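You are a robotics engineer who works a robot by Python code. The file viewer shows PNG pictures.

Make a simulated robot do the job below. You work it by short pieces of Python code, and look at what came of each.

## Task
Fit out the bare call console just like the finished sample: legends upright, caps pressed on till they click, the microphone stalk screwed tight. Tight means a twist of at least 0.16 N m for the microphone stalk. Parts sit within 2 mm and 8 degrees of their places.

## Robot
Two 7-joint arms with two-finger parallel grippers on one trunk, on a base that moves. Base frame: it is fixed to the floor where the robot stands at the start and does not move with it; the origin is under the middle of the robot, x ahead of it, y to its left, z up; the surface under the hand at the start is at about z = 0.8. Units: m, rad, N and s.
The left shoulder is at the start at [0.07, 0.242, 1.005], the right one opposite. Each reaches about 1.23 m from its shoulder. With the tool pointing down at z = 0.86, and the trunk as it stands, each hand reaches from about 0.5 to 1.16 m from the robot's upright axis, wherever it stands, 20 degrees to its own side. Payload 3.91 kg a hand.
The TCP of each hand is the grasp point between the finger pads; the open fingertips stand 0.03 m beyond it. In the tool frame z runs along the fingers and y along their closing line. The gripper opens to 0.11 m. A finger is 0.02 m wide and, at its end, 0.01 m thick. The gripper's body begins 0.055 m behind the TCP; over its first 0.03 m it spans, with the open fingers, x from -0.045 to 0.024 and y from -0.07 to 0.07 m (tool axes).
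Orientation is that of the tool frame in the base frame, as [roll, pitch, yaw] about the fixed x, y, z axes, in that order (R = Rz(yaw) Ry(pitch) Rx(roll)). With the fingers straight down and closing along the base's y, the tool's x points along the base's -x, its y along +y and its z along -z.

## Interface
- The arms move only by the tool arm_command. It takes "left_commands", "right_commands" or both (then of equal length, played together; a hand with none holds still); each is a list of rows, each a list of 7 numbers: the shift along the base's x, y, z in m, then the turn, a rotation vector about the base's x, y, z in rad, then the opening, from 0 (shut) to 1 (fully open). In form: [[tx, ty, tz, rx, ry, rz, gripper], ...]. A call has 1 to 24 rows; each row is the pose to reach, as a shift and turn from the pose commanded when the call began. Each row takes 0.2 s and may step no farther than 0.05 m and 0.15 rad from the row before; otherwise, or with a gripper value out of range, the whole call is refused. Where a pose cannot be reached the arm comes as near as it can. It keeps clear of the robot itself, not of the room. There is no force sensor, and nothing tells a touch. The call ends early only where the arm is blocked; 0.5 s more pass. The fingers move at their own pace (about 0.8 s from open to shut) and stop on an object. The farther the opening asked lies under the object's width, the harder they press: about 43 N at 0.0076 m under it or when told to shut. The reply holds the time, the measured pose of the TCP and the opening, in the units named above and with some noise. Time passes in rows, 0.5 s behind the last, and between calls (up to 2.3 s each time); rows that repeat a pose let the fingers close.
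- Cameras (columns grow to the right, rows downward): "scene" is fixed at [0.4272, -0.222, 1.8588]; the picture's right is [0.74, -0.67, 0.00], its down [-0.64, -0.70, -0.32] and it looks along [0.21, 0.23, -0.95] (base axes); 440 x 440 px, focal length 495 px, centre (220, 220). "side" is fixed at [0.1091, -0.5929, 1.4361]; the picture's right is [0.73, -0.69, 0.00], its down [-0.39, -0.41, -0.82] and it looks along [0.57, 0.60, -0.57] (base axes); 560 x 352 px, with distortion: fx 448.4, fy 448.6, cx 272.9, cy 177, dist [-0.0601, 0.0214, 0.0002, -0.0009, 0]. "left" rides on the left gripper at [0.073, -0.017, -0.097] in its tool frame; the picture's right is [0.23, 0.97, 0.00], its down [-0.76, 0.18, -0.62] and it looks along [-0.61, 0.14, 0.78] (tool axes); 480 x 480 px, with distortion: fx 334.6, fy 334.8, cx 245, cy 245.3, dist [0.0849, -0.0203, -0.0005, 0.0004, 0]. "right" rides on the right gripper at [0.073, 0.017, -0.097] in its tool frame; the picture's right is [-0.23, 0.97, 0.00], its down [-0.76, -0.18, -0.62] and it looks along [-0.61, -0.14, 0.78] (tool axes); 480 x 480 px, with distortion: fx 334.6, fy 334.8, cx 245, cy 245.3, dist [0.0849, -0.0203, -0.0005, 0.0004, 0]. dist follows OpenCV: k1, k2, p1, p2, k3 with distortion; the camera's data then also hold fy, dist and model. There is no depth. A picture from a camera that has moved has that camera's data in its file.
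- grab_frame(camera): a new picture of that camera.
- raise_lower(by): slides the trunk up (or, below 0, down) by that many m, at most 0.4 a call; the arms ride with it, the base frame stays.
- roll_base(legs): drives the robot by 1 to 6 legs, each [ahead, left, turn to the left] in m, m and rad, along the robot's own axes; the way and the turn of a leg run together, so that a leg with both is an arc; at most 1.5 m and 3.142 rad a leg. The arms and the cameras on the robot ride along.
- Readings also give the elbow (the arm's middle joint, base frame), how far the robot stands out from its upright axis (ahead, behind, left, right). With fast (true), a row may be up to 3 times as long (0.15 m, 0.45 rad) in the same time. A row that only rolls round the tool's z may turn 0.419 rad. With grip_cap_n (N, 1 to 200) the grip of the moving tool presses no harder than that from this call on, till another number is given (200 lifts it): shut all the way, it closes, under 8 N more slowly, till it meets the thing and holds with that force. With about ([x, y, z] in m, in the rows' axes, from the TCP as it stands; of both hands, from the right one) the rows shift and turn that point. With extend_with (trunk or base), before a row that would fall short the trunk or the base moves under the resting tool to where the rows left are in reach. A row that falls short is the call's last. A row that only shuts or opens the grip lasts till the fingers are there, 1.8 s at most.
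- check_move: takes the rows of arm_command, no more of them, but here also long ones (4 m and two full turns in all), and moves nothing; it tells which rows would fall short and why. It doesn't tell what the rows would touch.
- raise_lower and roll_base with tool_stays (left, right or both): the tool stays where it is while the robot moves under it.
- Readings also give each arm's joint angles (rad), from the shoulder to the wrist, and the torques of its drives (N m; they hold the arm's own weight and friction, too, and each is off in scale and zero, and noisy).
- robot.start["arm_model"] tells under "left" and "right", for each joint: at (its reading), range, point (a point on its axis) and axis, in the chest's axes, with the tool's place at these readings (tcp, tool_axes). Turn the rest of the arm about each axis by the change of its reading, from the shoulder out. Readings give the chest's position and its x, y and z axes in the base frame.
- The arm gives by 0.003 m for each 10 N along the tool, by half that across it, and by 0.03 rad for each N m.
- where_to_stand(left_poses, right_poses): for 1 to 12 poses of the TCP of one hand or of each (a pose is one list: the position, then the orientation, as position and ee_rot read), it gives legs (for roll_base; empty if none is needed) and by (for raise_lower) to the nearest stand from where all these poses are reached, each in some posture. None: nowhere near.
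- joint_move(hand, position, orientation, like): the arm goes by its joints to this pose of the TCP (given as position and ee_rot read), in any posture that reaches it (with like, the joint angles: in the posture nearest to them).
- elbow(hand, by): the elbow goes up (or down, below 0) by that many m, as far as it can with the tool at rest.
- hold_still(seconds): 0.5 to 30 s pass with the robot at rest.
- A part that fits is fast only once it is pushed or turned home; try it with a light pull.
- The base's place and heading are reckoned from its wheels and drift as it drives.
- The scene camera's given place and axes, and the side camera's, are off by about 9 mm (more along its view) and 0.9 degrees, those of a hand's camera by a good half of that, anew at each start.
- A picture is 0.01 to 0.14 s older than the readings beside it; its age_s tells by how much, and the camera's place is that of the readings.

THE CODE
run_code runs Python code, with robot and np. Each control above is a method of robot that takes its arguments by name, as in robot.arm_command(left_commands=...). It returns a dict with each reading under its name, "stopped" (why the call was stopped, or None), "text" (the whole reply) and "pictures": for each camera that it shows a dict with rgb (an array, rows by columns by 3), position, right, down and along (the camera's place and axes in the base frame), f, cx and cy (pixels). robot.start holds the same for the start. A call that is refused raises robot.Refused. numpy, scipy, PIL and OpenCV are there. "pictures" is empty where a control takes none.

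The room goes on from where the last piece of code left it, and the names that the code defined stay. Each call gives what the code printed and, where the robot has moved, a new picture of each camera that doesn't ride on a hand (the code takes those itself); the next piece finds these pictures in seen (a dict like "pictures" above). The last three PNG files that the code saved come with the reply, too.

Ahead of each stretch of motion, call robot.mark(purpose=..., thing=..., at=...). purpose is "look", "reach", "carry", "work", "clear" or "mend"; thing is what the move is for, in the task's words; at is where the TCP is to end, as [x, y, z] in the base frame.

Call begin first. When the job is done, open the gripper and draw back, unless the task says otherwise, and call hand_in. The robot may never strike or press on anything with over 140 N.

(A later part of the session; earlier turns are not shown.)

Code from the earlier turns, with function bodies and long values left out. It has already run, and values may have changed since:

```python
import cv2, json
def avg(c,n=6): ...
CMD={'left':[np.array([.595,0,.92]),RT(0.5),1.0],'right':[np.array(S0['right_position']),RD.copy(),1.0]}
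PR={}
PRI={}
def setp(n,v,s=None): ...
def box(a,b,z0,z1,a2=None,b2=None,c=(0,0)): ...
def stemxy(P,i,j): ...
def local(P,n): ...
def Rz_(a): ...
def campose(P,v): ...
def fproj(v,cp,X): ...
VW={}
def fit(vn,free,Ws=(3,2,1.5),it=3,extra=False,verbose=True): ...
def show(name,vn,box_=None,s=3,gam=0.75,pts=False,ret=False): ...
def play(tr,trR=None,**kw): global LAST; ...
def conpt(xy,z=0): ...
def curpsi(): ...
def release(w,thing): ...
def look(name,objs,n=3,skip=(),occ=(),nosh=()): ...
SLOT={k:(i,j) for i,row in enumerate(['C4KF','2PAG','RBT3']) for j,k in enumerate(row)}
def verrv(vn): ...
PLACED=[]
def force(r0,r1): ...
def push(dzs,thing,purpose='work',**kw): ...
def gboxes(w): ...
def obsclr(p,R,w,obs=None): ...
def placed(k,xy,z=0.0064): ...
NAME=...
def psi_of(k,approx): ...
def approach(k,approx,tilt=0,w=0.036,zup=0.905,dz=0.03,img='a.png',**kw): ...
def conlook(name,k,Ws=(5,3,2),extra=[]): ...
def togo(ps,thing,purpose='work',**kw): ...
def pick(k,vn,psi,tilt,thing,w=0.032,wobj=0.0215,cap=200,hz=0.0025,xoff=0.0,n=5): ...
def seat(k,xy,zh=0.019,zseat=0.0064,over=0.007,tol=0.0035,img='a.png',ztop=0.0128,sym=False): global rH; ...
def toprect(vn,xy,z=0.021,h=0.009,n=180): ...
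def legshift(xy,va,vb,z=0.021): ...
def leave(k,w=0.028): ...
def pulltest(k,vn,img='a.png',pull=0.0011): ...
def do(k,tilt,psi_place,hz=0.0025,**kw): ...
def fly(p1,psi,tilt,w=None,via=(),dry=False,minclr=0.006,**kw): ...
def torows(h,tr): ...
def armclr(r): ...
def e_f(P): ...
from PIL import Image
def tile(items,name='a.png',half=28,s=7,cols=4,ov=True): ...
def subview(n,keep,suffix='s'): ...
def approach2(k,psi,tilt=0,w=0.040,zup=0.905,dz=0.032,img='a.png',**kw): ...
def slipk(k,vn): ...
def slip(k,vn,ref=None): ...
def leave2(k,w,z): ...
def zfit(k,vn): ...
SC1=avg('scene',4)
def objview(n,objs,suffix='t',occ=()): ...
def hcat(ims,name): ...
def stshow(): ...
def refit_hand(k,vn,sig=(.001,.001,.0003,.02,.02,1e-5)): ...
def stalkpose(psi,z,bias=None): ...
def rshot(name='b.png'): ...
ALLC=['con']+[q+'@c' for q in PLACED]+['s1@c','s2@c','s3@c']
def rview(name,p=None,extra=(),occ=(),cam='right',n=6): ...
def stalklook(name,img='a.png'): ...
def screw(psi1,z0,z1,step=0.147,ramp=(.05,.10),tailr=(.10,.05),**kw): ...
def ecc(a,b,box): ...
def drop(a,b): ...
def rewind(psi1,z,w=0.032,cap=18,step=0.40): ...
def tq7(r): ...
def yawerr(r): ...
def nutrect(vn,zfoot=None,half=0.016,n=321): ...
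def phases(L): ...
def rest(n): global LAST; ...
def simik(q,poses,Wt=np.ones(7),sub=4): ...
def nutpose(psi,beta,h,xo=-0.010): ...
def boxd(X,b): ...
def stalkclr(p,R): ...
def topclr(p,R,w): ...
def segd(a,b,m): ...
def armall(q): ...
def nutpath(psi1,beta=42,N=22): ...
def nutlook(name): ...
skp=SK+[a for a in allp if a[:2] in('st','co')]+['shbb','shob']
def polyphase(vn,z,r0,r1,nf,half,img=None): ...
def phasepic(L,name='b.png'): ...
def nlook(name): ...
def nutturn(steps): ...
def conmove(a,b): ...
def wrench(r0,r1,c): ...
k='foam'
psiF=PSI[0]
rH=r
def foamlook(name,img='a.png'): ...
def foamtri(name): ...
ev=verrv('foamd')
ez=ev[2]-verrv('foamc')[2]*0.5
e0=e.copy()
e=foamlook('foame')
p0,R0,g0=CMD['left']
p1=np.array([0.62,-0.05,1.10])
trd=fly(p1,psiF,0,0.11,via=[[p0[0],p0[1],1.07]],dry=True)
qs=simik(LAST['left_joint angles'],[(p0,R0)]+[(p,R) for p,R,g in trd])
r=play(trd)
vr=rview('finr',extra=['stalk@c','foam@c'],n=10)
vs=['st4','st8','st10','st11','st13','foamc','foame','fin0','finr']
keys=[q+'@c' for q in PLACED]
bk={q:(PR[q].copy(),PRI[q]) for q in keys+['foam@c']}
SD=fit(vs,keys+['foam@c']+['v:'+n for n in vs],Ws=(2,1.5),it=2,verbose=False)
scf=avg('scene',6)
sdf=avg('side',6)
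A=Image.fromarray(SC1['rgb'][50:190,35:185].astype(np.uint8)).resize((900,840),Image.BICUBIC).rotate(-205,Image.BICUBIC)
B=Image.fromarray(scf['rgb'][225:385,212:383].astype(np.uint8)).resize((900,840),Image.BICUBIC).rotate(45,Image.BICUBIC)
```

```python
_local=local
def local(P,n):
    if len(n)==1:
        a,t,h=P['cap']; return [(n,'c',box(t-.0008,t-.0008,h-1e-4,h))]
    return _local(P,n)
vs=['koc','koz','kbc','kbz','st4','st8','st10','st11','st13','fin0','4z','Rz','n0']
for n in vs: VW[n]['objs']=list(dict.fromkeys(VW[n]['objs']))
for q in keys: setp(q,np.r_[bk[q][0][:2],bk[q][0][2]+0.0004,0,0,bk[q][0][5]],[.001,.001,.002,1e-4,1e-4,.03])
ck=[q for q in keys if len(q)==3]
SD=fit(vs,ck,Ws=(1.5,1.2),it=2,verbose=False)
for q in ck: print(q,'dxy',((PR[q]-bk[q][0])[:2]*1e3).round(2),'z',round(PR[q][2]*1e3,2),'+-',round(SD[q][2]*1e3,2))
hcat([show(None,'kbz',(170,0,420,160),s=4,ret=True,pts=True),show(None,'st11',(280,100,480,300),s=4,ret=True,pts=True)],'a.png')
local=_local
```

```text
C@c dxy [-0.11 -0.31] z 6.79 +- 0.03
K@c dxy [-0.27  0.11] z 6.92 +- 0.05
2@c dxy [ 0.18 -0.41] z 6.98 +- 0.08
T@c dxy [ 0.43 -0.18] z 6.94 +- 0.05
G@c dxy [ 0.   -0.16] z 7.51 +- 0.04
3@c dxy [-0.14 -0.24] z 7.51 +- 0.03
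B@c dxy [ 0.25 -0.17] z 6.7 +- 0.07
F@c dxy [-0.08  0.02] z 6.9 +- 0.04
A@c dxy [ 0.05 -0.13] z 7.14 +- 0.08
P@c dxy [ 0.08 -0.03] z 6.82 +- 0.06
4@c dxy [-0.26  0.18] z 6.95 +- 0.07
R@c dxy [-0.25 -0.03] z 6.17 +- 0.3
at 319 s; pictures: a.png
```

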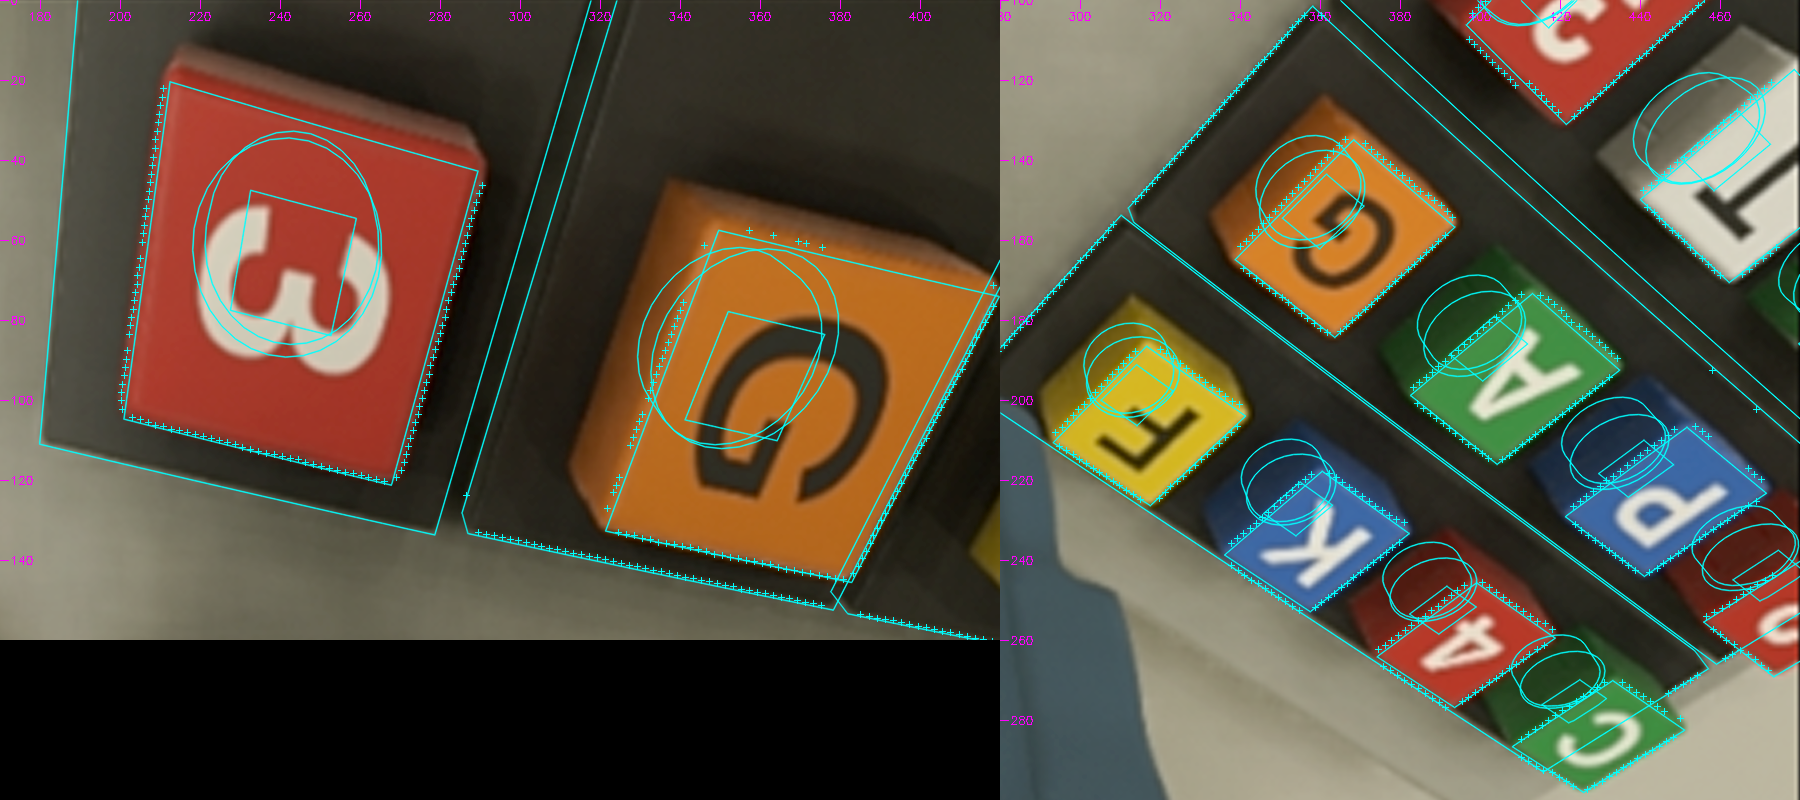

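```python
for q in keys: PR[q]=bk[q][0].copy(); PRI[q]=bk[q][1]
cand=['koc','koz','kbc','kbz','stalkc','st3','st4','st5','st8','st9','st10','st11','st13','n0','n1','foamc','foame','fin0','4c','4z','Rc','Rz']
def rectl(vn,xy,z,half,n):
    v=VW[vn]; a=np.linspace(-half,half,n); X,Y=np.meshgrid(a,a); P=conpt(xy,z)+np.c_[-Y.ravel(),-X.ravel(),np.zeros(n*n)]@Rz_(PR['con'][2]).T
    cp=campose(PR,v); Xc=(P-cp[0])@cp[1]
    if Xc[:,2].min()<0.03 or np.abs(Xc[:,:2]/Xc[:,2:]).max()>0.8: return None
    q=fproj(v,cp,P).astype(np.float32)
    if q.min()<1 or q.max()>478: return None
    return cv2.remap(v['f32'],q[:,0].reshape(n,n),q[:,1].reshape(n,n),cv2.INTER_CUBIC).mean(2)
Z0=0.0213
for c in 'C4KF2PAGRBT3':
    xy_=stemxy(PR,*SLOT[c]); big={n:rectl(n,xy_,Z0,0.010,201) for n in cand}; big={n:b for n,b in big.items() if b is not None}
    def match(a,b):
        m=cv2.matchTemplate(big[b],big[a][20:-20,20:-20],cv2.TM_CCOEFF_NORMED); _,q,_,l=cv2.minMaxLoc(m); return q,-(np.array(l[::-1])-20)*1e-4
    best=max(big,key=lambda a:sum(match(a,b)[0]>0.9 for b in big)); A=[];B=[];used=[]
    for b in big:
        q,d=match(best,b)
        if q<0.9 or (c=='R' and b in('Rc','4c','4z')) or (c=='4' and b=='4c'): continue
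        u=Rz_(PR['con'][2]).T@(campose(PR,VW[b])[0]-conpt(xy_,Z0)); s=u[:2]/u[2]
        A+= [[1,0,-s[0]],[0,1,-s[1]]]; B+=list(d); used.append(b)
    A=np.array(A);B=np.array(B); x,res,_,_=np.linalg.lstsq(A,B,rcond=None); sd=np.sqrt(np.linalg.inv(A.T@A)[2,2])*max(np.std(B-A@x),1e-4)
    print(c,len(used),'top z %.2f +- %.2f'%((Z0+x[2])*1e3,sd*1e3))
```

```text
C 6 top z 21.67 +- 0.03
4 9 top z 21.74 +- 0.04
K 8 top z 21.63 +- 0.04
F 12 top z 21.66 +- 0.03
2 9 top z 21.61 +- 0.04
P 7 top z 21.57 +- 0.04
A 6 top z 21.79 +- 0.12
G 10 top z 21.64 +- 0.03
R 5 top z 21.75 +- 0.07
B 6 top z 21.61 +- 0.05
T 3 top z 21.73 +- 0.05
3 9 top z 21.62 +- 0.06
at 319 s; pictures: none, as the robot has not moved
```

Request:
hand_in()

```text
Handed in.
```

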